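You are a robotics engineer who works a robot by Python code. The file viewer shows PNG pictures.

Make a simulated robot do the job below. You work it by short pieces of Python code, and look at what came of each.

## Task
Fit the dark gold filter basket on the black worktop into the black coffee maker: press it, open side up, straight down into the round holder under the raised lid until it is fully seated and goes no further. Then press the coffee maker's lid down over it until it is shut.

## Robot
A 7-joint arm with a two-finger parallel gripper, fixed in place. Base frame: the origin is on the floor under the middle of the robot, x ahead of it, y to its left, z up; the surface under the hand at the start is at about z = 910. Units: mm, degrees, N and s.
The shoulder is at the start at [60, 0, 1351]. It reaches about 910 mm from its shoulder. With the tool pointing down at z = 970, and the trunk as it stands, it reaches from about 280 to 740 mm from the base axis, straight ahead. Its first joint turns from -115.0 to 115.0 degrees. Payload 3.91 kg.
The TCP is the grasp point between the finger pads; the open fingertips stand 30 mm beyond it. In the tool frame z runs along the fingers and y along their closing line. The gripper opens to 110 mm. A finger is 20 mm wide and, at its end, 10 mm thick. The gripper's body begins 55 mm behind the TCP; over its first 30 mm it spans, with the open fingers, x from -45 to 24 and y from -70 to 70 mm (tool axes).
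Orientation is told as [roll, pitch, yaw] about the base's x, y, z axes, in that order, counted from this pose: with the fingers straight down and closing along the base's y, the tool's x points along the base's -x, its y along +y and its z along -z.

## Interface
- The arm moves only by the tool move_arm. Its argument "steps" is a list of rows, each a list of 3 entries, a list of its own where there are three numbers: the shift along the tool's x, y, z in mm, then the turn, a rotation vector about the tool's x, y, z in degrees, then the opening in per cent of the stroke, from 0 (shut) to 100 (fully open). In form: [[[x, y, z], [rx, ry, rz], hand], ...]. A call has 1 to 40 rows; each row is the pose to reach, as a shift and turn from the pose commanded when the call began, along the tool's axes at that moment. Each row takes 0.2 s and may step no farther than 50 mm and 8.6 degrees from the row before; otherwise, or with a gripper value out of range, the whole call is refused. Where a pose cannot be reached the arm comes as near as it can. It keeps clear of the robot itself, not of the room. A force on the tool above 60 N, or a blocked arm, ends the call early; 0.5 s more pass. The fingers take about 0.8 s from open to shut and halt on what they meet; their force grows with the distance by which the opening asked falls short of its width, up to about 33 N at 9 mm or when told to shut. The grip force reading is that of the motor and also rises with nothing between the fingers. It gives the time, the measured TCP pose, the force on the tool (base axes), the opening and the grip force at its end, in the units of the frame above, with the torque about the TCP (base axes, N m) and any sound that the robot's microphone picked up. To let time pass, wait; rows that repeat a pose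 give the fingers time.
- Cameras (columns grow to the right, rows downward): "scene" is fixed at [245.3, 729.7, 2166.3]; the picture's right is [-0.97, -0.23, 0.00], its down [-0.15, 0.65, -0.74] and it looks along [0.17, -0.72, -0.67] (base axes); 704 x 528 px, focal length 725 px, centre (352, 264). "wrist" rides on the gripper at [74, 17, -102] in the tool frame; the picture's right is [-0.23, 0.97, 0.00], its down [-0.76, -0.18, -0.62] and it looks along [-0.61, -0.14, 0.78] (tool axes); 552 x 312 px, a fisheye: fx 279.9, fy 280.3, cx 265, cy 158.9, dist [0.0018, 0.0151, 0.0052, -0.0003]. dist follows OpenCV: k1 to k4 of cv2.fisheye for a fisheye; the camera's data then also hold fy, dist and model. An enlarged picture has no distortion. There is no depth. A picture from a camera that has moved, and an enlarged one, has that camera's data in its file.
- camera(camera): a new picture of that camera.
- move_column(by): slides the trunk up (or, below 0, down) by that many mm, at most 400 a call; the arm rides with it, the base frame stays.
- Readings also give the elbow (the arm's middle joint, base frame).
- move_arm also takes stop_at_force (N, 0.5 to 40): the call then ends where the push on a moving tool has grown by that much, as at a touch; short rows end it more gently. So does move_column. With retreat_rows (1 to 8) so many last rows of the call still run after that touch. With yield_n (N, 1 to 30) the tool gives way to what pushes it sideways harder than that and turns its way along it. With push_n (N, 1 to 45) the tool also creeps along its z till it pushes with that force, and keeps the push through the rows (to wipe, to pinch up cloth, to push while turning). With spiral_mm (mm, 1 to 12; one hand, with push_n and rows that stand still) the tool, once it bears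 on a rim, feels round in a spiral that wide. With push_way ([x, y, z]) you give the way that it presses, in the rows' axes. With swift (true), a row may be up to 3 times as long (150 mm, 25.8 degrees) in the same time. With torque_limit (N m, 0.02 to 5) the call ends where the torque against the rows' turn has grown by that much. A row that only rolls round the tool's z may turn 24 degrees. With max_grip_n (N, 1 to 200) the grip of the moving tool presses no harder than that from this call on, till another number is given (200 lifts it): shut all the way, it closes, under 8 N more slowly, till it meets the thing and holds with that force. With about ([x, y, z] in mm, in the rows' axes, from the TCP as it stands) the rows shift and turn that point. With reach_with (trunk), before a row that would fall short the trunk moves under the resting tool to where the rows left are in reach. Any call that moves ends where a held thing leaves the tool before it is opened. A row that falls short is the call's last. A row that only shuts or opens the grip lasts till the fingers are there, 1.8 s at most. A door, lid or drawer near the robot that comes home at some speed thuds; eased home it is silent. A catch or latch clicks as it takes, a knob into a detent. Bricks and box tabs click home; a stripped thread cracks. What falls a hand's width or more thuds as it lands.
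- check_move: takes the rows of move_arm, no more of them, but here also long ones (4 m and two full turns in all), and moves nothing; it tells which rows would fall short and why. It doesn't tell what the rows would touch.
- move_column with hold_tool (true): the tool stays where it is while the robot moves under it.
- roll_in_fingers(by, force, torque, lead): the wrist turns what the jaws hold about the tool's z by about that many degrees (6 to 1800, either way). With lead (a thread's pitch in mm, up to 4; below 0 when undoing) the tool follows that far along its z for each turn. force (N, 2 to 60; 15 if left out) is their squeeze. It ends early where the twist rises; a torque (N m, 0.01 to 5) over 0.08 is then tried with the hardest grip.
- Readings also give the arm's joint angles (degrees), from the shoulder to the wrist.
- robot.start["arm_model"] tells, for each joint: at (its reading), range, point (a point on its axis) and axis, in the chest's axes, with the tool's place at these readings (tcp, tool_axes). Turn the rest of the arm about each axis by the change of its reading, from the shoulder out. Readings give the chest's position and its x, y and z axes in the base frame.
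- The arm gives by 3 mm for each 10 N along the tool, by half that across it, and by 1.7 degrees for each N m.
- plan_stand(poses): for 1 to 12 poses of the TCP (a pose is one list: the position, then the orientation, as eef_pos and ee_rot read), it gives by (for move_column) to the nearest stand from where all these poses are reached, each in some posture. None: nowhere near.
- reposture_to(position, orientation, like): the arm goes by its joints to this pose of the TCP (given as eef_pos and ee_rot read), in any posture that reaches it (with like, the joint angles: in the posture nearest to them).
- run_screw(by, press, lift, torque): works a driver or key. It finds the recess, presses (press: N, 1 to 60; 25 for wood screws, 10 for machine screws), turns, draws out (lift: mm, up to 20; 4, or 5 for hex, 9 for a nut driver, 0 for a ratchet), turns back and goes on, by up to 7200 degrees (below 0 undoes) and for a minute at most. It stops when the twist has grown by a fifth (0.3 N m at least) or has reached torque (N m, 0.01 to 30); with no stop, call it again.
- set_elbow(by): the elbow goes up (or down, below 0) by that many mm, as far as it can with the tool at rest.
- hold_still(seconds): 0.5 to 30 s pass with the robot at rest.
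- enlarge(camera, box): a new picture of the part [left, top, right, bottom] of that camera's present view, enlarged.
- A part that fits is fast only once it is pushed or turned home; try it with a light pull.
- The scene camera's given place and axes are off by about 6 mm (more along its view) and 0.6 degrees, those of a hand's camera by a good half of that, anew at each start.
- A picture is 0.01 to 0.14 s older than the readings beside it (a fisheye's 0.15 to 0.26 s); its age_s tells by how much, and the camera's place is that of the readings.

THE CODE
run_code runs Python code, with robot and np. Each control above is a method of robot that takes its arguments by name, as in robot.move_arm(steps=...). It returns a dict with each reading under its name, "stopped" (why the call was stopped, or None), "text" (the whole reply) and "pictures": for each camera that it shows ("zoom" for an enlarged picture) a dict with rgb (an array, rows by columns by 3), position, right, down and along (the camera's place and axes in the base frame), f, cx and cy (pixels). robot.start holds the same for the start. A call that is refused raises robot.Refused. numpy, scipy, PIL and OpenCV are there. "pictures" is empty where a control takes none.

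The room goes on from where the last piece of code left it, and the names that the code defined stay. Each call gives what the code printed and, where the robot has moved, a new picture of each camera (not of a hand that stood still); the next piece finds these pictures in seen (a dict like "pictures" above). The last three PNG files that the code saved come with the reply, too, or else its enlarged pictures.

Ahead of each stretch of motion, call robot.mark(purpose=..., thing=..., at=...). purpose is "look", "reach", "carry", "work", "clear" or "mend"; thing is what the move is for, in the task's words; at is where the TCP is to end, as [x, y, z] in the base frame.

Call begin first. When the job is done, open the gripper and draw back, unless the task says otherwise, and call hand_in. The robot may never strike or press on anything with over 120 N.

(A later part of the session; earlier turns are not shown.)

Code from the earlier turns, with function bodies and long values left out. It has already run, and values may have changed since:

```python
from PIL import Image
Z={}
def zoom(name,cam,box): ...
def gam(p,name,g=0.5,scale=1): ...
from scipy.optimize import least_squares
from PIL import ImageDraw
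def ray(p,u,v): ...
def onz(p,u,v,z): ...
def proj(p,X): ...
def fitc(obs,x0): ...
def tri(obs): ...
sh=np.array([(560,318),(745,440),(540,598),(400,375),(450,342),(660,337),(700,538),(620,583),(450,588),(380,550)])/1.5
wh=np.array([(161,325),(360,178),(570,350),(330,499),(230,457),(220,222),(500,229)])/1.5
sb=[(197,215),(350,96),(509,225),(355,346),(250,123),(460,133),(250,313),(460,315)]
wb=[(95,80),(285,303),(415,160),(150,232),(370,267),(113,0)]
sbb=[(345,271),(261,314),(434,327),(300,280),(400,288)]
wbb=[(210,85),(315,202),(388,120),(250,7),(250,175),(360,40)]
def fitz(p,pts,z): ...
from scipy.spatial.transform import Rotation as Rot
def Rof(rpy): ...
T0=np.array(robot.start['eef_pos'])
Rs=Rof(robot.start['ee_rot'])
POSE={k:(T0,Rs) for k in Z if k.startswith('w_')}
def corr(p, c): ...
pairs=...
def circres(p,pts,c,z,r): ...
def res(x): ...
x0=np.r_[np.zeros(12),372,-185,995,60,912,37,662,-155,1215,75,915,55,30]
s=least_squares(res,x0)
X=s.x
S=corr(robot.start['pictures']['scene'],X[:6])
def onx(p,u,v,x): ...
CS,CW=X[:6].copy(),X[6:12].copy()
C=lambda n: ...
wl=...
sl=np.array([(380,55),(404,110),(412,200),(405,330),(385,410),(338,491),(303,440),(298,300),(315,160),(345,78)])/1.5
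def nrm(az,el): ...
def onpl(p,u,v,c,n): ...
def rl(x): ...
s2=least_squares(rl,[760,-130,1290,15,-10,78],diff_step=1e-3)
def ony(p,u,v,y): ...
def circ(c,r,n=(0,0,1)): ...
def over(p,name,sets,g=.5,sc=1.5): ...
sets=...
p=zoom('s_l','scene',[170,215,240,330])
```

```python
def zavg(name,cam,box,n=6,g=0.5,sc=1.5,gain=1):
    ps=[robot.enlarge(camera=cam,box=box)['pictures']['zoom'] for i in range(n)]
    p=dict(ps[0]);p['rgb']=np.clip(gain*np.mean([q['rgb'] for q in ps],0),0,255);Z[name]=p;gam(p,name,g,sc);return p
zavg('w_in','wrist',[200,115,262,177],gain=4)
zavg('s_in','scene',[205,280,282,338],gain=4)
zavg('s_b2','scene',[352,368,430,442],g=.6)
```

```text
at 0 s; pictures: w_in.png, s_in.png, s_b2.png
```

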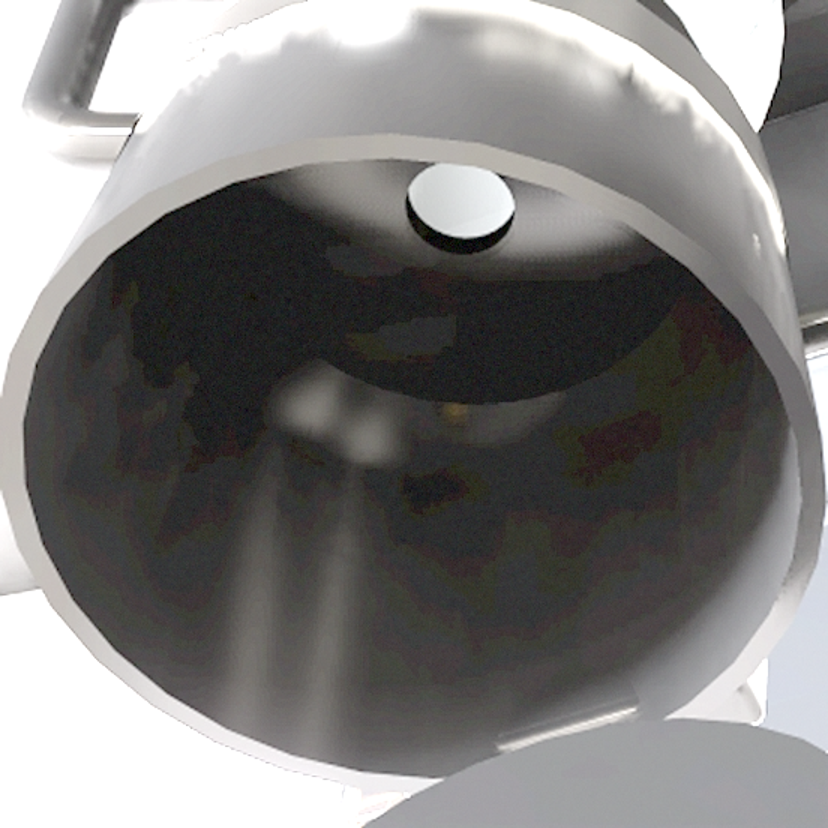

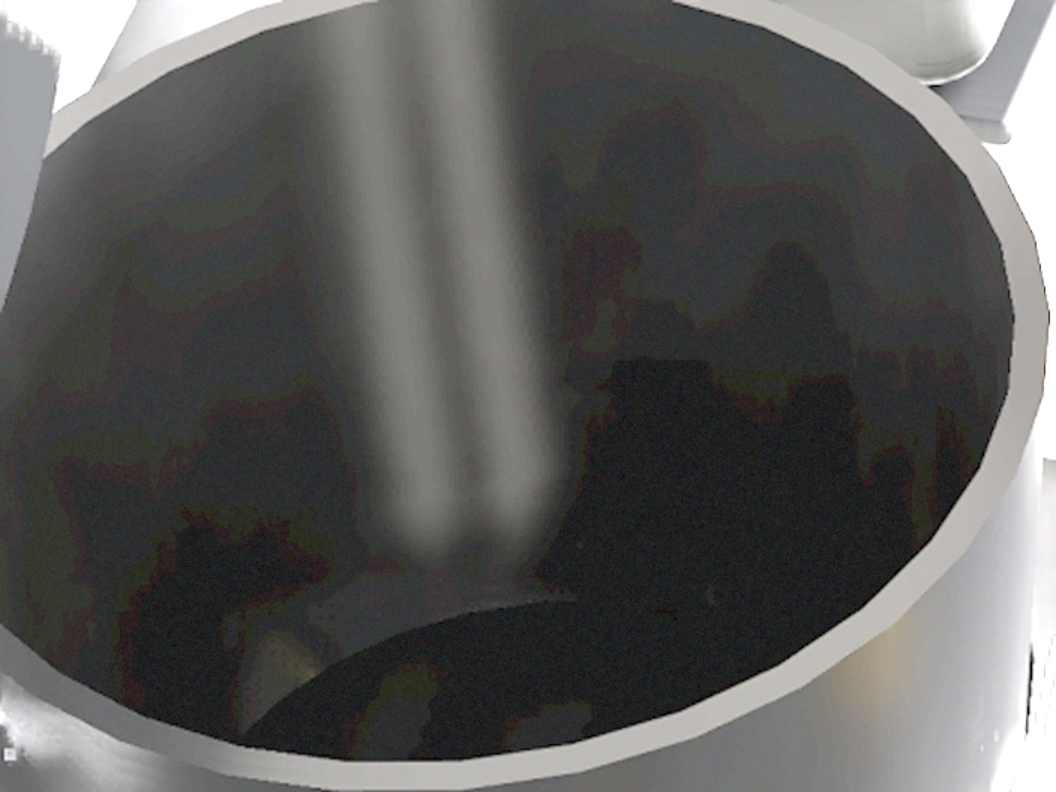

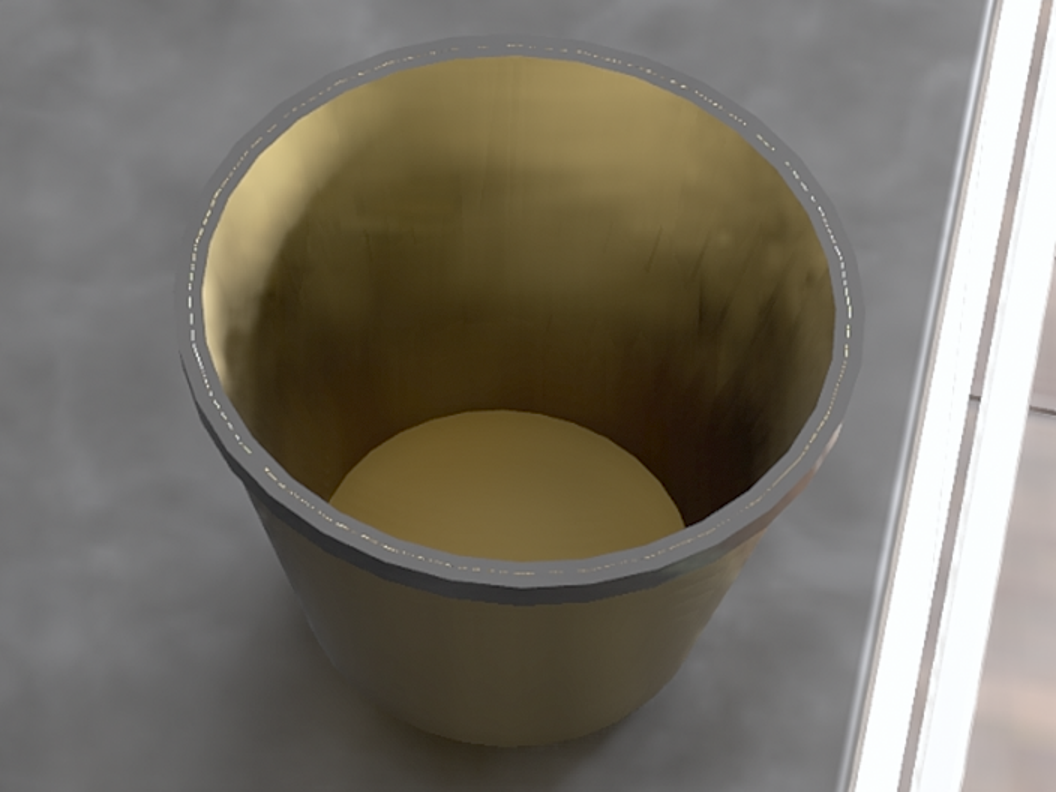

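```python
H=np.array([663.2,-153.0])
def fit_axis(obs,z0,r0,c=H):
    f=lambda x:sum([circres(p,np.array(pts)/1.5,c,x[0],x[1]) for p,pts in obs],[])
    s=least_squares(f,[z0,r0]);return s.x,s.fun
print('floor',fit_axis([(C('s_in'),[(245,735),(320,680),(400,635),(480,610),(570,601)]),(C('w_in'),[(330,362),(400,392),(480,403),(560,392),(630,358),(680,300)])],1110,50))
print('floor w',fit_axis([(C('w_in'),[(330,362),(400,392),(480,403),(560,392),(630,358),(680,300)])],1110,50))
print('hole',fit_axis([(C('w_in'),[(405,205),(420,238),(465,255),(505,238),(516,210)])],1110,10))
print('crease',fit_axis([(C('s_h'),[(390,642),(450,697),(550,718),(650,703),(720,660)])],1150,70))
print('lower',fit_axis([(C('s_h'),[(402,685),(470,738),(560,752),(650,735),(705,697)])],1120,70))
print('basket base',fit_axis([(C('s_b2'),[(345,680),(420,730),(510,747),(600,730),(670,685)])],910,40,np.array([372.4,-181])))
print('basket band',fit_axis([(C('s_b2'),[(245,483),(400,586),(540,605),(680,580),(790,505)])],990,65,np.array([372.4,-181])))
print(robot.plan_stand(poses=[[372,-243,1010,0,0,0],[372,-243,1350,0,0,0],[663,-215,1350,0,0,0],[663,-215,1220,0,0,0],[770,-140,1440,0,0,8],[600,-160,1250,0,0,8]])['text'])
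print(robot.plan_stand(poses=[[372,-243,1010,16,0,0],[372,-243,1350,16,0,0],[663,-215,1350,16,0,0],[663,-215,1220,16,0,0]])['text'])
```

```text
floor (array([1109.56,   53.79]), array([-0.45, -0.96,  0.24,  0.84,  0.81, -0.86, -0.72, -0.39,  0.27,  0.82,  0.41]))
floor w (array([1106.77,   55.33]), array([-0.55, -0.24,  0.05,  0.48,  0.62, -0.36]))
hole (array([1110.24,   12.31]), array([-0.47, -0.17,  0.13,  0.24,  0.26]))
crease (array([1143.02,   71.78]), array([-0.74, -2.03, -2.24,  1.45,  3.57]))
lower (array([1124.04,   70.84]), array([ 0.08, -0.48, -0.72,  1.14, -0.02]))
basket base (array([911.67,  40.95]), array([-0.07,  0.13,  0.01, -0.15,  0.08]))
basket band (array([988.41,  63.79]), array([-0.03,  0.24, -0.36,  0.21, -0.06]))
by: None
by: None
at 0 s; pictures: scene, wrist
```

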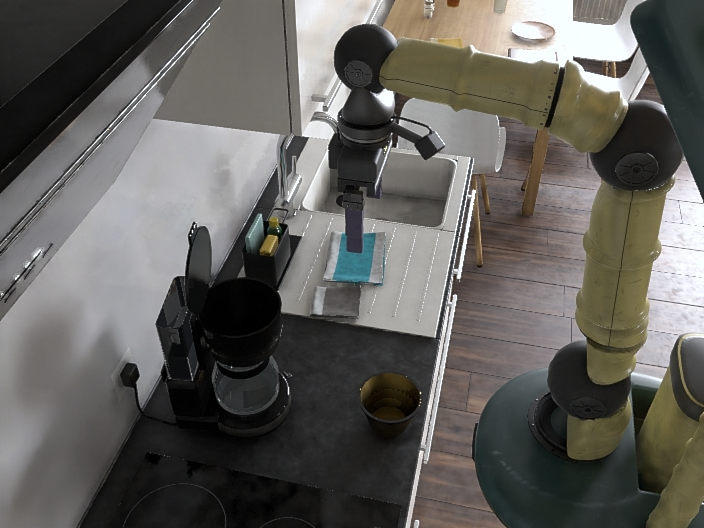

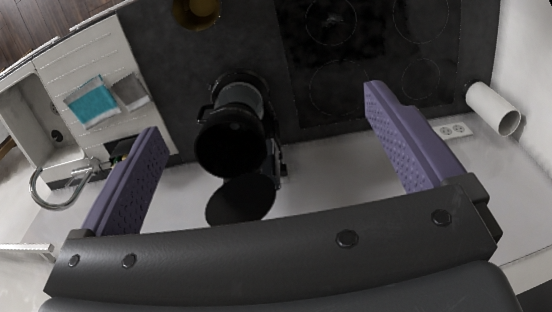

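```python
for P in [[372,-243,1010,0,0,0],[372,-243,1010,16,0,0],[372,-119,1010,-16,0,0],[310,-181,1010,16,0,-90],[310,-181,1010,-16,0,90],[663,-215,1340,0,0,0],[663,-215,1340,16,0,0],[663,-91,1340,-16,0,0],[663,-215,1220,16,0,0],[600,-153,1340,16,0,-90],[600,-153,1340,-16,0,90],[600,-153,1220,-16,0,90],[663,-153,1220,0,0,0],[750,-140,1400,0,0,8],[740,-140,1410,0,-30,8],[740,-140,1410,0,-45,8],[740,-140,1410,0,-20,8]]:
    print(P,robot.plan_stand(poses=[P])['text'], Rof(P[3:])[:,2])
```

```text
[372, -243, 1010, 0, 0, 0] by: 0.0 [ 0.  0. -1.]
[372, -243, 1010, 16, 0, 0] by: 0.0 [ 0.    0.28 -0.96]
[372, -119, 1010, -16, 0, 0] by: 0.0 [ 0.   -0.28 -0.96]
[310, -181, 1010, 16, 0, -90] by: 0.0 [ 0.28  0.   -0.96]
[310, -181, 1010, -16, 0, 90] by: 0.0 [ 0.28 -0.   -0.96]
[663, -215, 1340, 0, 0, 0] by: None [ 0.  0. -1.]
[663, -215, 1340, 16, 0, 0] by: None [ 0.    0.28 -0.96]
[663, -91, 1340, -16, 0, 0] by: 0.0 [ 0.   -0.28 -0.96]
[663, -215, 1220, 16, 0, 0] by: 0.0 [ 0.    0.28 -0.96]
[600, -153, 1340, 16, 0, -90] by: 0.0 [ 0.28  0.   -0.96]
[600, -153, 1340, -16, 0, 90] by: 0.0 [ 0.28 -0.   -0.96]
[600, -153, 1220, -16, 0, 90] by: 0.0 [ 0.28 -0.   -0.96]
[663, -153, 1220, 0, 0, 0] by: 0.0 [ 0.  0. -1.]
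[750, -140, 1400, 0, 0, 8] by: None [ 0.  0. -1.]
[740, -140, 1410, 0, -30, 8] by: 0.0 [ 0.5   0.07 -0.87]
[740, -140, 1410, 0, -45, 8] by: 0.0 [ 0.7   0.1  -0.71]
[740, -140, 1410, 0, -20, 8] by: None [ 0.34  0.05 -0.94]
at 0 s; pictures: scene, wrist
```

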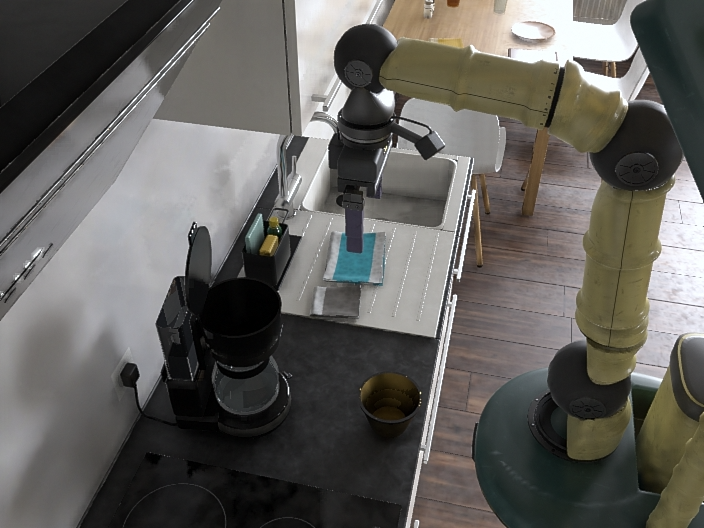

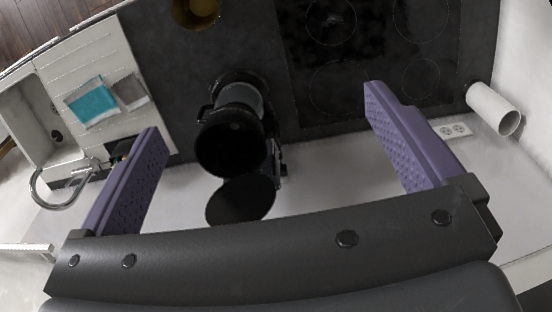

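```python
p=C('w_f2')
for uv in [(216,271),(290,255),(400,245),(450,275),(560,395),(620,475),(680,485),(770,480),(828,515),(540,540),(640,828),(770,828)]:
    P=onpl(p,uv[0]/1.5,uv[1]/1.5,T0+Rs@np.array([9.5,0,0]),Rs[:,0]);print(uv,Rs.T@(P-T0))
from scipy.spatial.transform import Slerp
from scipy.interpolate import CubicSpline
cur={'p':T0.copy(),'R':Rs.copy(),'g':100}
def rows_of(poses):
    return [[(cur['R'].T@(p-cur['p'])).tolist(),Rot.from_matrix(cur['R'].T@R).as_rotvec(degrees=True).tolist(),float(g)] for p,R,g in poses]
def ease(n):
    t=np.arange(1,n+1)/n;return .35*t+.65*(3*t*t-2*t**3)
def line(p1,R1,g1,n,start=None,ez=True,ctrl=None):
    p0,R0_,g0=start or (cur['p'],cur['R'],cur['g']);p1=np.array(p1,float)
    sl_=Slerp([0,1],Rot.from_matrix([R0_,R1]));out=[]
    for s in (ease(n) if ez else np.arange(1,n+1)/n):
        s=min(s,1.)
        pts=[p0]+[np.array(c,float) for c in (ctrl or [])]+[p1]
        while len(pts)>1: pts=[a+(b-a)*s for a,b in zip(pts,pts[1:])]
        out.append((pts[0],sl_(s).as_matrix(),g0+(g1-g0)*s))
    return out
def go(poses,**kw):
    global last
    r=robot.move_arm(steps=rows_of(poses),**kw);last=r
    pm,Rm=np.array(r['eef_pos']),Rof(r['ee_rot'])
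    if r['stopped'] or 'push_n' in kw or 'yield_n' in kw: cur.update(p=pm,R=Rm,g=poses[-1][2])
    else: cur.update(p=poses[-1][0].copy(),R=poses[-1][1].copy(),g=poses[-1][2])
    print(r['text']);print('err',pm-poses[-1][0]);return r
psi=7.85;U=np.array([np.cos(np.radians(psi)),np.sin(np.radians(psi)),0]);V=np.array([-U[1],U[0],0]);W=np.array([0,0,1.])
B=np.array([372.4,-181,996.4]);Rg=Rof([-15.8,0,psi])
Pg=B+63.3*V-12*Rg[:,2];Ppre=Pg-60*Rg[:,2]
path=line(Ppre,Rg,36,17,ctrl=[Ppre-200*Rg[:,2]])
print(Pg,Ppre,max(np.linalg.norm(a[0]-b[0]) for a,b in zip(path,path[1:])))
print(robot.check_move(steps=rows_of(path))['text'])
H3=np.r_[H,1214.2]
print(robot.check_move(steps=rows_of([(Ppre,Rg,36),(Pg,Rg,36),(Pg+[30,0,300],Rg,0),(H3+Pg-B+105*W-10*U,Rg,0),(H3+Pg-B-10*W-5*U,Rg,0)]))['text'])
```

```text
(216, 271) [ 9.5  56.37 30.44]
(290, 255) [ 9.5  60.06 30.46]
(400, 245) [ 9.5  64.98 28.97]
(450, 275) [ 9.5  65.86 24.63]
(560, 395) [ 9.5  65.75 10.99]
(620, 475) [ 9.5  65.24  3.32]
(680, 485) [ 9.5  66.95  1.62]
(770, 480) [ 9.5  70.09  0.64]
(828, 515) [ 9.5  70.79 -2.78]
(540, 540) [ 9.5  60.53 -0.48]
(640, 828) [  9.5   56.36 -20.42]
(770, 828) [  9.5  60.2 -21.7]
[ 363.31 -115.06 1007.95] [ 361.08  -98.87 1065.68] 43.44933652163579
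every row is in reach
every row is in reach
at 0 s; pictures: scene, wrist
```

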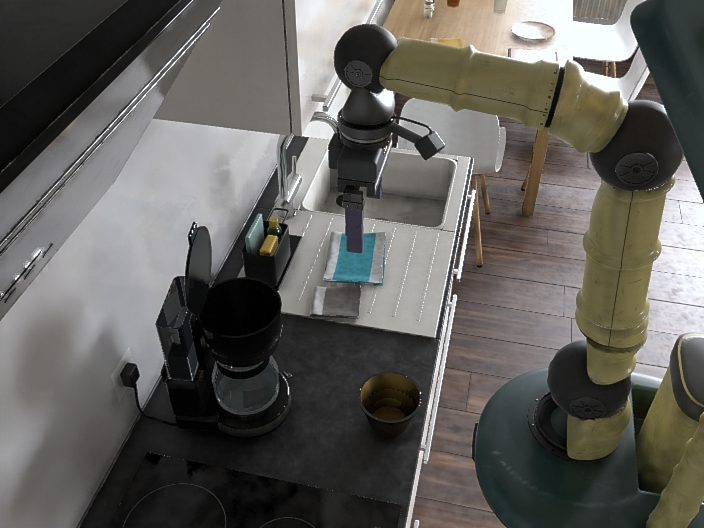

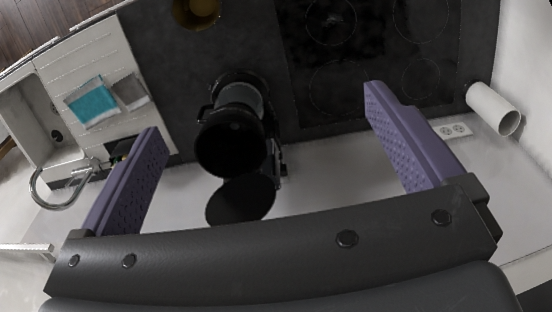

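```python
robot.mark(purpose='reach',thing='dark gold filter basket',at=Pg.tolist())
go(path[:8])
def wz(name,box,g=.5,sc=1.5):
    p=robot.enlarge(camera='wrist',box=box)['pictures']['zoom'];Z[name]=p;POSE[name]=(np.array(last['eef_pos']),Rof(last['ee_rot']));gam(p,name,g,sc);return p
Z['w_mid']=robot.camera(camera='wrist')['pictures']['wrist']
uv=proj(C('w_mid'),np.vstack([sets[1][0],sets[2][0]]));lo=uv.min(0)-10;hi=uv.max(0)+10;print(lo,hi)
wz('w_h2',[int(lo[0]),int(lo[1]),int(hi[0]),int(min(hi[1],250))])
go(path[8:])
Z['w_pre']=robot.camera(camera='wrist')['pictures']['wrist']
bs=[(circ(B,59.8),'red'),(circ(B,65),'red'),(circ(B-81.7*W,36.6),'cyan')]
over(C('w_h2'),'o1',sets);over(C('w_pre'),'o2',bs,g=.7,sc=2)
p=zoom('s_pre','scene',[310,310,470,450]);gam(p,'s_pre',.7,1.5)
```

```text
clock: 2.9
eef_pos: [370.1, -49.3, 1315.6]
ee_rot: [-7.3, -0.4, 3.4]
ft_force: [-0.2, -0.1, 0.0]
ft_torque: [-0.03, 0.01, -0.03]
width: 77.6
grasp_force: 0.1
joint angles: [2.4, 6.0, -2.0, 133.8, -11.0, 39.4, 0.7]
elbow: [134.1, -2.3, 1731.3]
joints allow a turn about the tool's z of: [180.0, -180.0]
trunk travel left (down, up): [-936.0, 54.0]
chest position: [-0.5, 0.3, 1350.3]
chest axes: [[1.0, -0.0002, -0.0002], [0.0002, 1.0, 0.0001], [0.0002, -0.0001, 1.0]]
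err [ 1.99 -0.52  0.28]
[176.41 226.12] [303.37 390.13]
clock: 5.9
eef_pos: [361.6, -97.2, 1067.5]
ee_rot: [-15.7, 0.0, 7.8]
ft_force: [0.2, 0.7, 0.3]
ft_torque: [0.0, -0.01, -0.01]
width: 38.7
grasp_force: 0.0
joint angles: [-16.5, 53.9, -28.8, 141.9, -26.9, -16.5, 17.6]
elbow: [383.7, 76.9, 1551.8]
joints allow a turn about the tool's z of: [270.0, -250.0]
trunk travel left (down, up): [-936.0, 54.0]
chest position: [-0.6, 0.7, 1350.3]
chest axes: [[1.0, -0.0002, -0.0002], [0.0002, 1.0, -0.0002], [0.0002, 0.0002, 1.0]]
err [0.52 1.67 1.82]
s_pre (528, 704, 3) {'position': array([ 245.3,  729.7, 2166.3]), 'right': array([-0.97, -0.23,  0.  ]), 'down': array([-0.15,  0.65, -0.74]), 'along': array([ 0.17, -0.72, -0.67]), 'f': 2735.5, 'cx': 208.7, 'cy': -173.5, 'age_s': 0.078}
at 6 s; pictures: scene, wrist, o1.png, o2.png, s_pre.png
```

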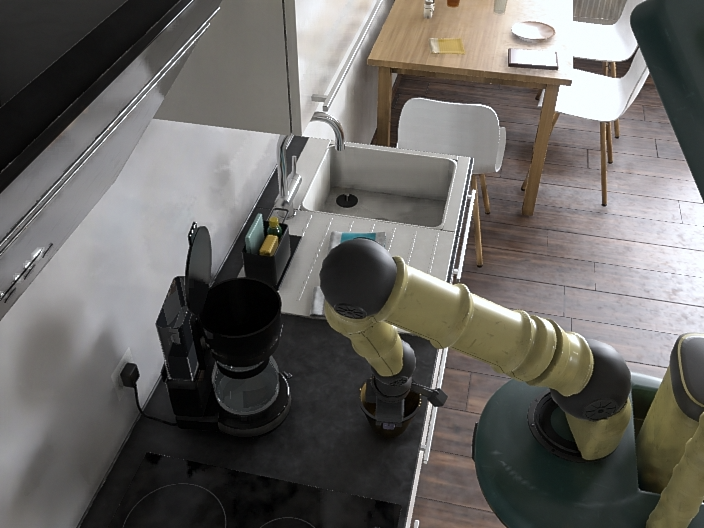

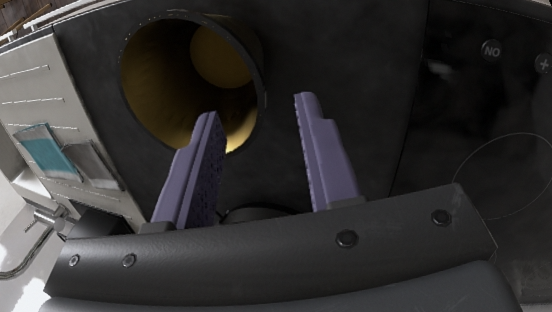

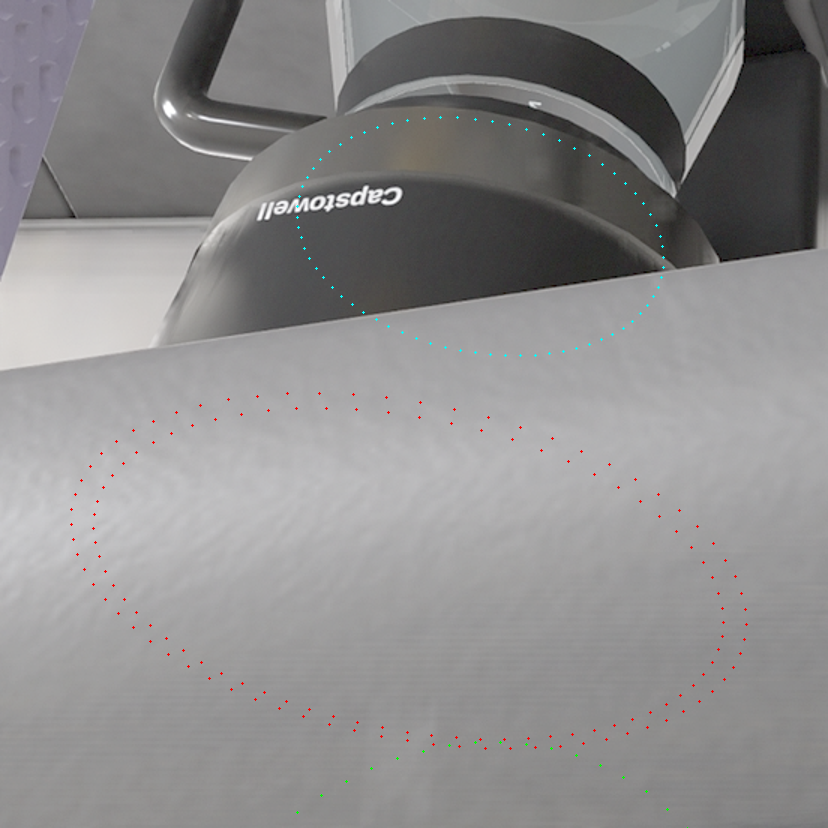

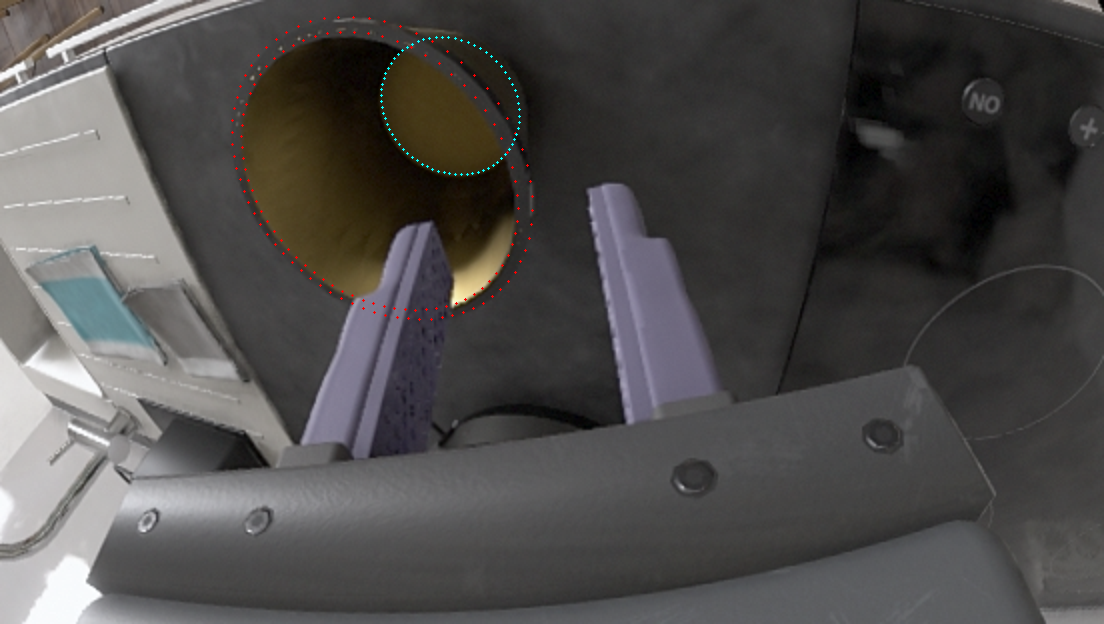

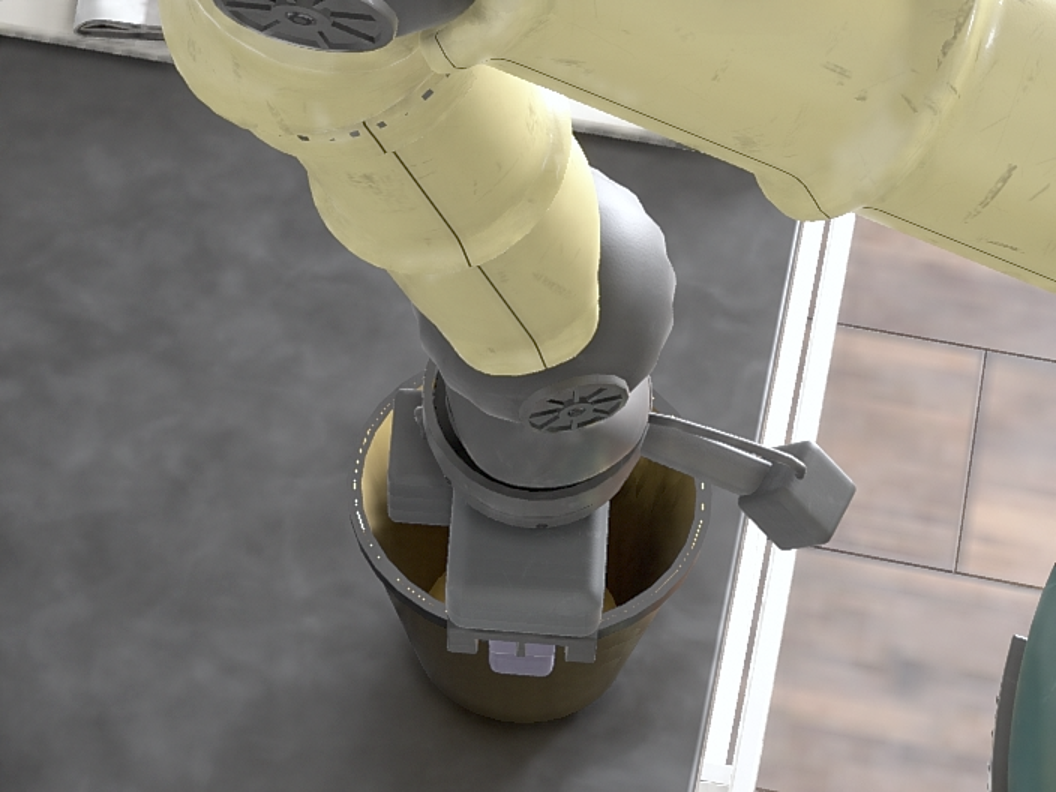

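```python
p=wz('w_b2',[110,0,275,165]);over(C('w_b2'),'w_b2',bs,g=.6)
```

```text
at 6 s; pictures: w_b2.png
```

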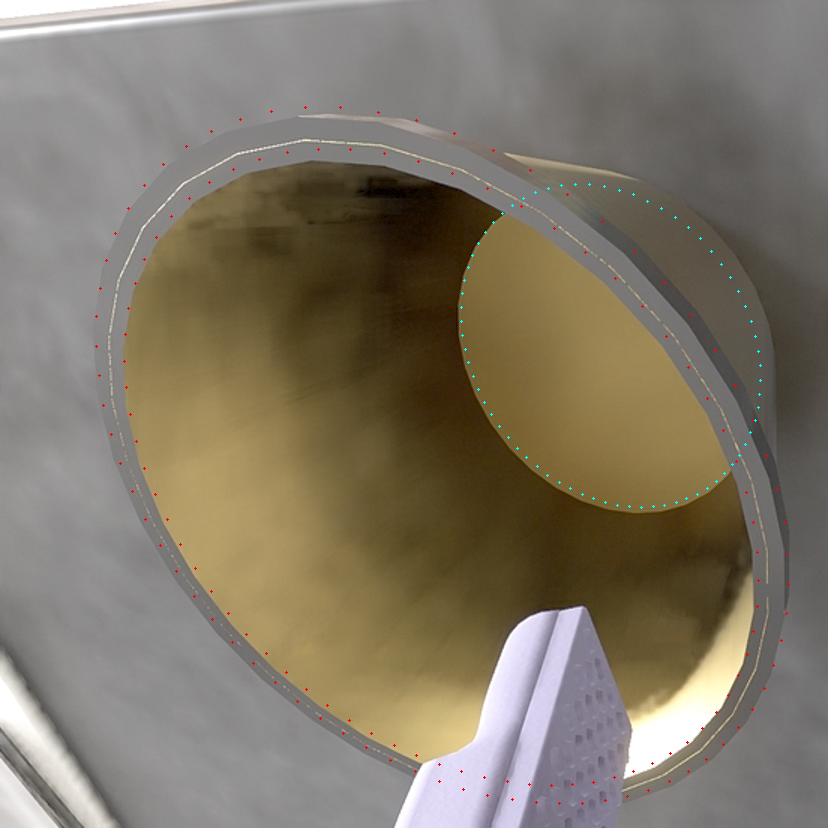

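```python
wb2=np.array([(315,160),(192,200),(133,290),(124,380),(150,500),(225,618),(325,711),(400,755),(660,773),(725,712),(753,600),(735,475),(660,345),(560,245),(460,188),(385,165)])/1.5
wb2o=np.array([(300,116),(125,215),(95,340),(130,505),(240,662),(390,762),(690,777),(760,688)])/1.5
wbb2=np.array([(497,220),(458,310),(482,410),(550,483),(640,513),(715,488)])/1.5
def res2(x):
    p=corr(Z['w_b2'],x[6:12]);bx,by,bz,br,b0,br0=x[12:18]
    return np.r_[res(x),2*np.array(circres(p,wb2,[bx,by],bz,br)+circres(p,wbb2,[bx,by],b0,br0))]
s=least_squares(res2,X);X=s.x;print(X[:6],X[6:12],X[12:],s.cost);print(s.fun[-22:]/2)
print(np.sqrt(np.diag(np.linalg.inv(s.jac.T@s.jac))))
CS,CW=X[:6].copy(),X[6:12].copy()
print(fitz(C('w_b2'),wb2o,X[14]))
s2=least_squares(rl,s2.x,diff_step=1e-3);print(s2.x,s2.cost,(s2.x[:2]-X[18:20])@U[:2],(s2.x[:2]-X[18:20])@V[:2])
```

```text
[ 0.36  0.24  0.1   0.43 -2.27 -6.42] [ 0.    0.13 -0.09  1.1  -2.65  6.34] [ 373.59 -181.06  997.65   59.74  916.35   36.64  663.38 -153.15 1215.46   74.56  921.52   55.99   29.77] 19.51393545118935
[ 0.    0.3  -0.03 -0.38  0.35 -0.23 -0.3  -0.34  1.13  0.56 -0.65 -0.14 -0.37  0.03  0.04  0.07  0.24  0.24  0.31 -0.25 -0.16  0.01]
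[0.08 0.11 0.14 2.13 1.97 2.75 0.07 0.1  0.12 0.37 0.79 1.48 0.87 0.76 1.42 0.31 1.55 0.31 1.32 1.28 1.83 0.34 2.58 0.53 1.19]
(array([ 373.1, -181.4,   64.6]), np.float64(1.3))
[ 723.06 -144.96 1301.28    7.79    1.69   79.43] 5.299831802776267 60.24635514479112 -0.038693863358221656
at 6 s; pictures: none, as the robot has not moved
```

```python
B=np.array([373.6,-181.1,997.7]);H3=np.array([663.4,-153.1,1215.5])
Pg=B+63.2*V-13*Rg[:,2]
robot.mark(purpose='reach',thing='dark gold filter basket',at=Pg.tolist())
go(line(Pg-np.array([.3,1,1]),Rg,22,6))
print('true err',np.array(last['eef_pos'])-Pg, Rg.T@(np.array(last['eef_pos'])-Pg))
if not last['stopped'] and np.linalg.norm(last['ft_force'])<2.5 and np.linalg.norm(np.array(last['eef_pos'])-Pg)<2.5:
    go([(cur['p'],cur['R'],0)])
    Z['w_g']=robot.camera(camera='wrist')['pictures']['wrist']
    bs=[(circ(B,59.7),'red'),(circ(B,65),'red'),(circ(B-81.4*W,36.6),'cyan')]
    over(C('w_g'),'o2',bs,g=.7,sc=2)
    p=zoom('s_g2','scene',[340,355,440,455]);over(C('s_g2'),'s_g2',bs,g=.7)
```

```text
clock: 7.5
eef_pos: [363.7, -116.7, 1009.4]
ee_rot: [-15.8, 0.0, 7.5]
ft_force: [0.6, 0.8, 0.5]
ft_torque: [0.0, 0.0, 0.0]
width: 25.5
grasp_force: 0.1
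joint angles: [-13.9, 64.9, -27.7, 136.9, -24.6, -22.6, 17.2]
elbow: [419.2, 70.4, 1485.6]
joints allow a turn about the tool's z of: [290.0, -230.0]
trunk travel left (down, up): [-936.0, 54.0]
chest position: [-0.6, 0.4, 1350.3]
chest axes: [[1.0, -0.0002, -0.0001], [0.0002, 1.0, 0.0], [0.0001, 0.0, 1.0]]
err [-0.48 -0.71  0.19]
true err [-0.78 -1.71 -0.81] [ 1.01 -1.31  1.21]
clock: 8.0
eef_pos: [364.0, -117.0, 1009.7]
ee_rot: [-15.9, -0.1, 7.5]
ft_force: [-0.2, -1.1, 1.3]
mean force: [-0.06, -0.38, 0.8]
ft_torque: [-0.12, -0.11, -0.03]
width: 3.3
grasp_force: 33.3
joint angles: [-14.0, 64.9, -27.8, 136.9, -24.5, -22.6, 17.3]
elbow: [418.1, 71.4, 1484.9]
joints allow a turn about the tool's z of: [290.0, -230.0]
trunk travel left (down, up): [-936.0, 54.0]
chest position: [-0.7, 0.4, 1350.4]
chest axes: [[1.0, -0.0002, 0.0], [0.0002, 1.0, 0.0], [0.0, 0.0, 1.0]]
err [-0.18 -1.01  0.49]
s_g2 (528, 704, 3) {'position': array([ 245.3,  729.7, 2166.3]), 'right': array([-0.97, -0.23,  0.  ]), 'down': array([-0.15,  0.65, -0.74]), 'along': array([ 0.17, -0.72, -0.67]), 'f': 3829.8, 'cx': 151.4, 'cy': -480.5, 'age_s': 0.07}
at 8 s; pictures: scene, wrist, o2.png, s_g2.png
```

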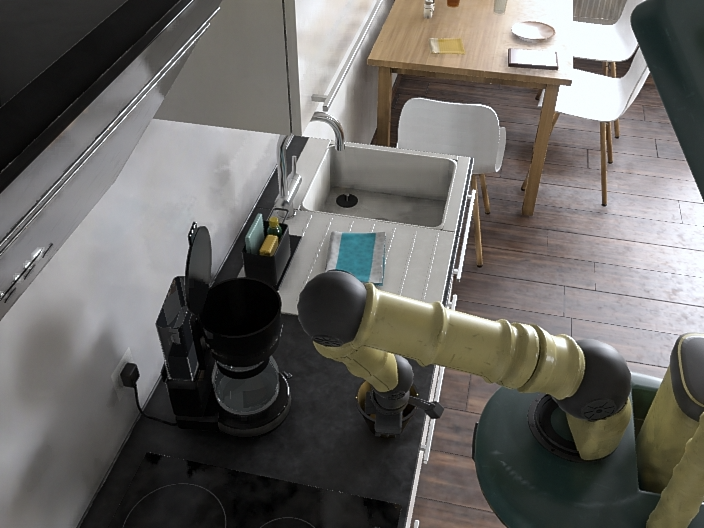

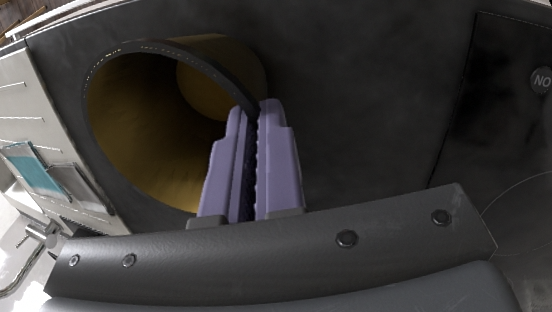

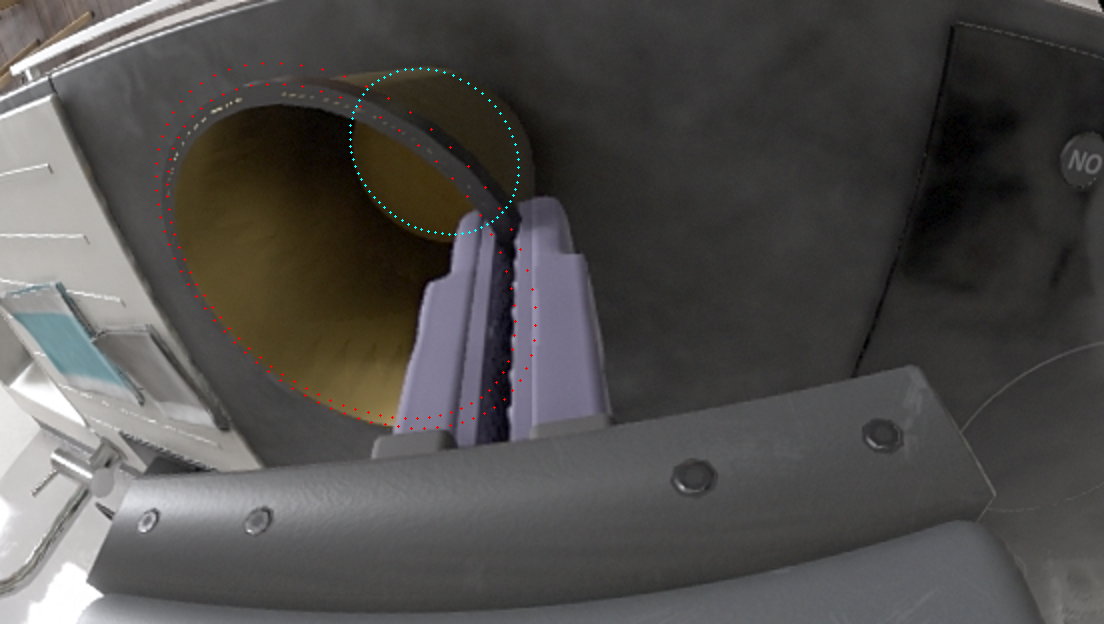

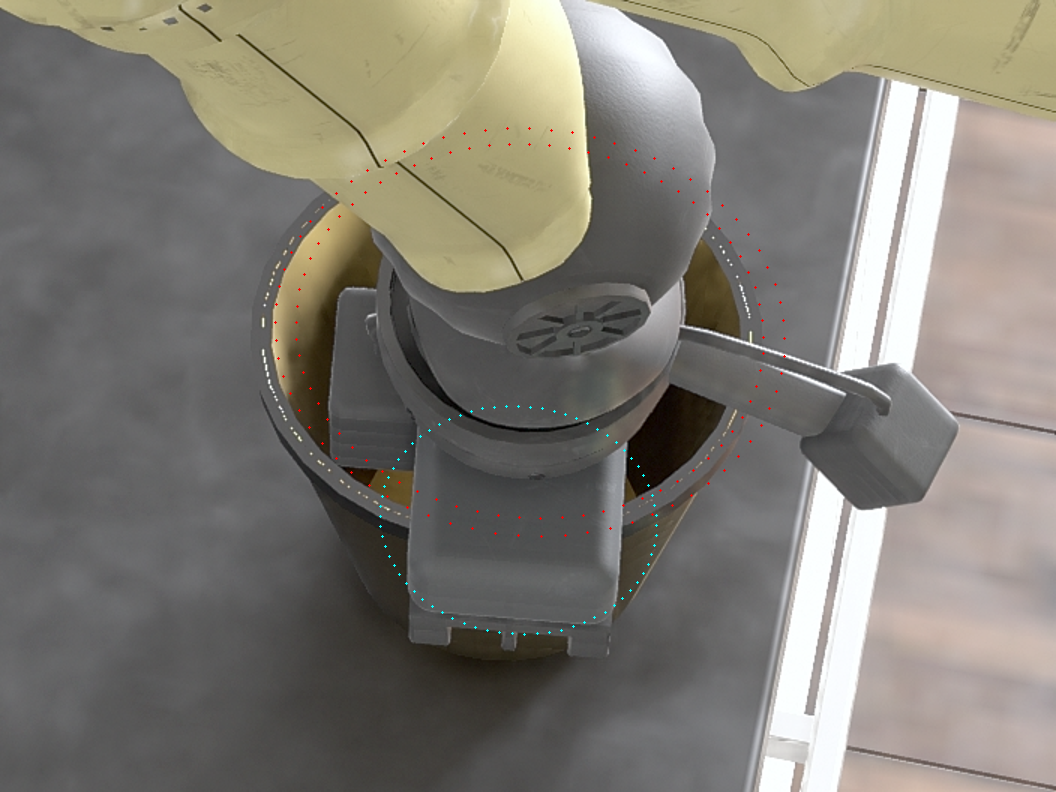

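```python
off=cur['p']-(B+6*U)
Pa=H3+off+105*W-45*U
robot.mark(purpose='carry',thing='dark gold filter basket',at=(H3+off-10*W).tolist())
path=line(Pa,Rg,0,16,ctrl=[cur['p']+200*W,Pa-190*U+10*W])
for q in path: print(q[0]-off,end=';')
print(max(np.linalg.norm(a[0]-b[0]) for a,b in zip(path,path[1:])))
t=robot.check_move(steps=rows_of(path))['text'];print(t)
if 'every row' in t:
    go(path)
    wz('w_c1',[60,10,340,250]);p=zoom('s_c1','scene',[165,195,330,375]);gam(p,'s_c1',.5,1.5)
```

```text
[ 379.68 -180.29 1015.03];[ 380.36 -180.34 1039.64];[ 382.13 -180.44 1069.74];[ 385.6  -180.57 1103.42];[ 391.42 -180.65 1138.81];[ 400.22 -180.59 1174.07];[ 412.51 -180.25 1207.56];[ 428.6  -179.49 1237.85];[ 448.53 -178.21 1263.85];[ 472.   -176.33 1284.87];[ 498.26 -173.86 1300.65];[ 526.19 -170.9  1311.37];[ 554.22 -167.63 1317.66];[ 580.43 -164.36 1320.48];[ 602.7  -161.44 1321.01];[ 618.82 -159.25 1320.5 ];36.34822755172566
every row is in reach
clock: 11.7
eef_pos: [602.2, -93.1, 1332.5]
ee_rot: [-15.7, 0.0, 7.5]
ft_force: [-0.3, 0.4, -0.7]
ft_torque: [0.05, -0.01, -0.01]
width: 3.2
grasp_force: 32.6
joint angles: [1.1, 33.9, -4.5, 86.1, -15.3, 57.7, -4.4]
elbow: [305.2, -8.8, 1653.2]
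joints allow a turn about the tool's z of: [230.0, -190.0]
trunk travel left (down, up): [-936.0, 54.0]
chest position: [-0.5, 0.4, 1350.3]
chest axes: [[1.0, -0.0002, -0.0002], [0.0002, 1.0, 0.0], [0.0002, 0.0, 1.0]]
err [-1.26  1.85  0.49]
s_c1 (528, 704, 3) {'position': array([ 245.3,  729.7, 2166.3]), 'right': array([-0.97, -0.23,  0.  ]), 'down': array([-0.15,  0.65, -0.74]), 'along': array([ 0.17, -0.72, -0.67]), 'f': 2127.6, 'cx': 658.5, 'cy': 202.4, 'age_s': 0.068}
at 12 s; pictures: scene, wrist, w_c1.png, s_c1.png
```

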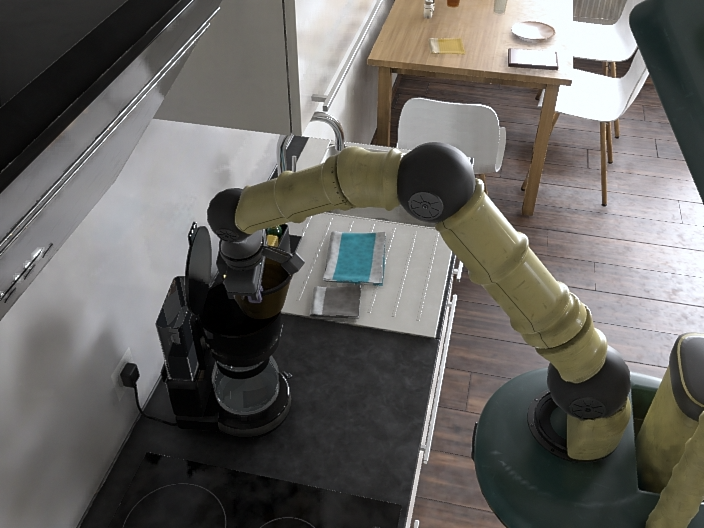

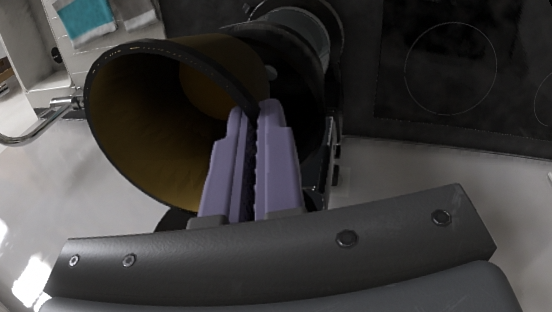

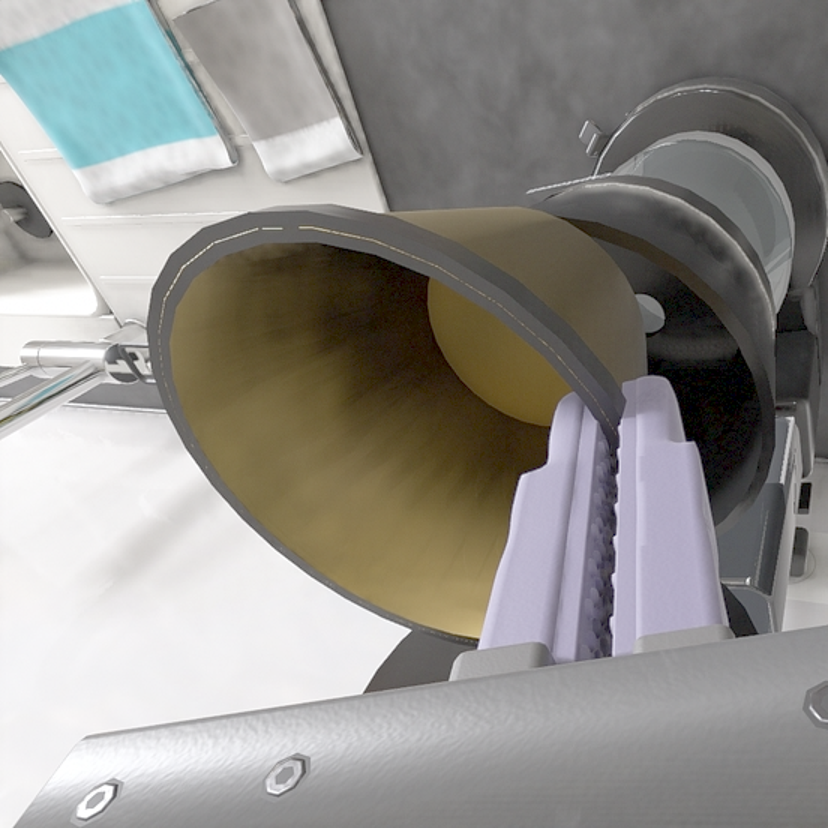

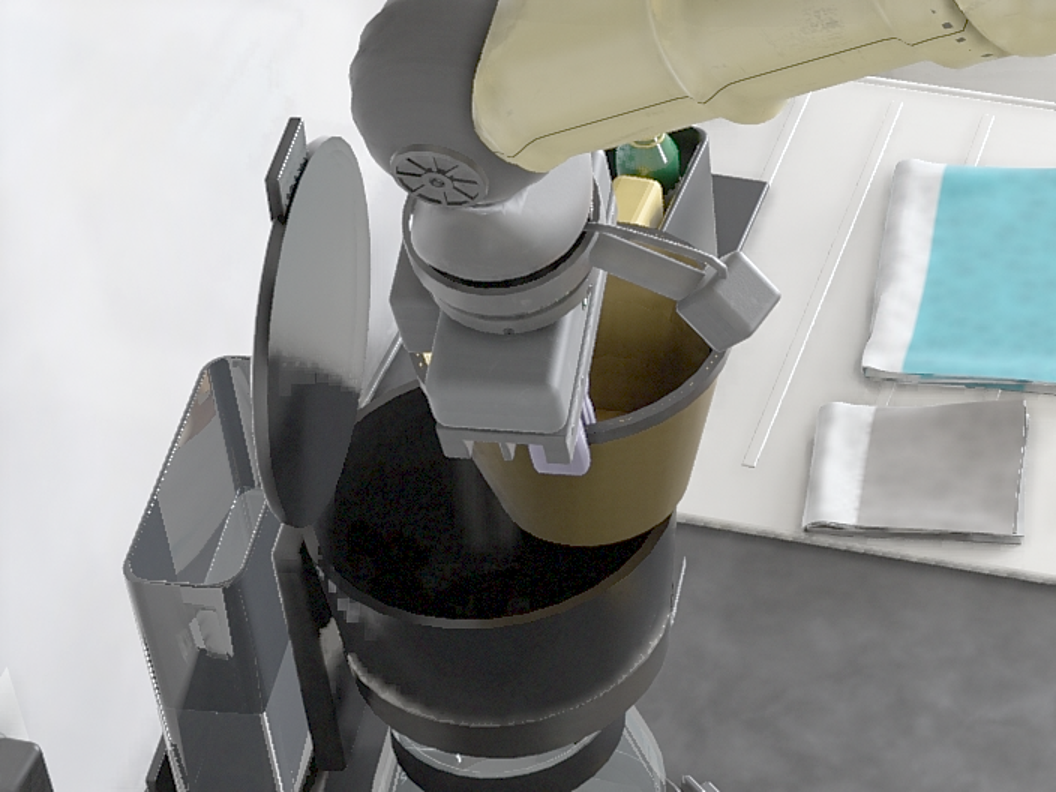

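```python
rin=np.array([(290,242),(215,263),(178,305),(169,360),(190,432),(250,513),(330,579),(420,622),(370,253),(430,278),(500,322),(560,375)])/1.5
flo=np.array([(428,300),(440,350),(470,390),(510,415),(548,425)])/1.5
sbase=np.array([(530,532),(590,546),(640,536),(675,512)])/1.5
srim=np.array([(610,417),(660,402),(695,378),(712,352)])/1.5
def bres(x,obs):
    n=np.array([x[3],x[4],1]);n/=np.linalg.norm(n);o=[]
    for p,pts,d,r in obs:
        c=x[:3]-d*n
        o+=[np.linalg.norm(onpl(p,u,v,c,n)-c)-r for u,v in pts]
    return o
Tp,Tr=np.array(last['eef_pos']),Rof(last['ee_rot'])
for obs in ([(C('w_c1'),rin,0,59.7),(C('w_c1'),flo,81.3,36.6)],[(C('w_c1'),rin,0,59.7),(C('w_c1'),flo,81.3,36.6),(C('s_c1'),sbase,85,41),(C('s_c1'),srim,0,59.7)]):
    q=least_squares(bres,[618,-159,1320,0,0],args=(obs,));print(q.x[:3],np.degrees(q.x[3:]),q.fun)
n=np.array([q.x[3],q.x[4],1]);n/=np.linalg.norm(n)
bc_t=Tr.T@(q.x[:3]-Tp);bn_t=Tr.T@n;print(bc_t,bn_t)
def bsets(c,n): return [(circ(c,59.7,n),'yellow'),(circ(c,65,n),'yellow'),(circ(c-81.3*n,36.6,n),'cyan'),(circ(c-85*n,41,n),'white')]
hs=[(circ(H3,74.6),'red'),(circ(H3,80),'red'),(circ(s2.x[:3],s2.x[5],nrm(*np.radians(s2.x[3:5]))),'lime'),(circ(H3-104*W,12.3),'red')]
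over(C('w_c1'),'o1',hs+bsets(q.x[:3],n));over(C('s_c1'),'o2',hs+bsets(q.x[:3],n))
wz('w_c2',[215,0,365,150]);over(C('w_c2'),'w_c2',hs,g=.4)
```

```text
[ 617.53 -156.45 1318.3 ] [ 1.54 -0.04] [ 0.06 -0.21 -0.15  0.12  0.5  -0.02  0.11 -0.43  0.26 -0.01 -0.19  0.03 -0.66 -0.01  0.38 -0.14  0.04]
[ 617.18 -155.77 1318.49] [1.48 0.09] [-0.26 -0.32 -0.12  0.26  0.69  0.15  0.22 -0.39 -0.22 -0.59 -0.87 -0.7  -0.4   0.32  0.69  0.1   0.16  0.38  0.94  1.27  0.41 -0.81  1.2   1.37
 -0.25]
[ -6.67 -57.91  30.82] [-0.03 -0.27 -0.96]
at 12 s; pictures: o1.png, o2.png, w_c2.png
```

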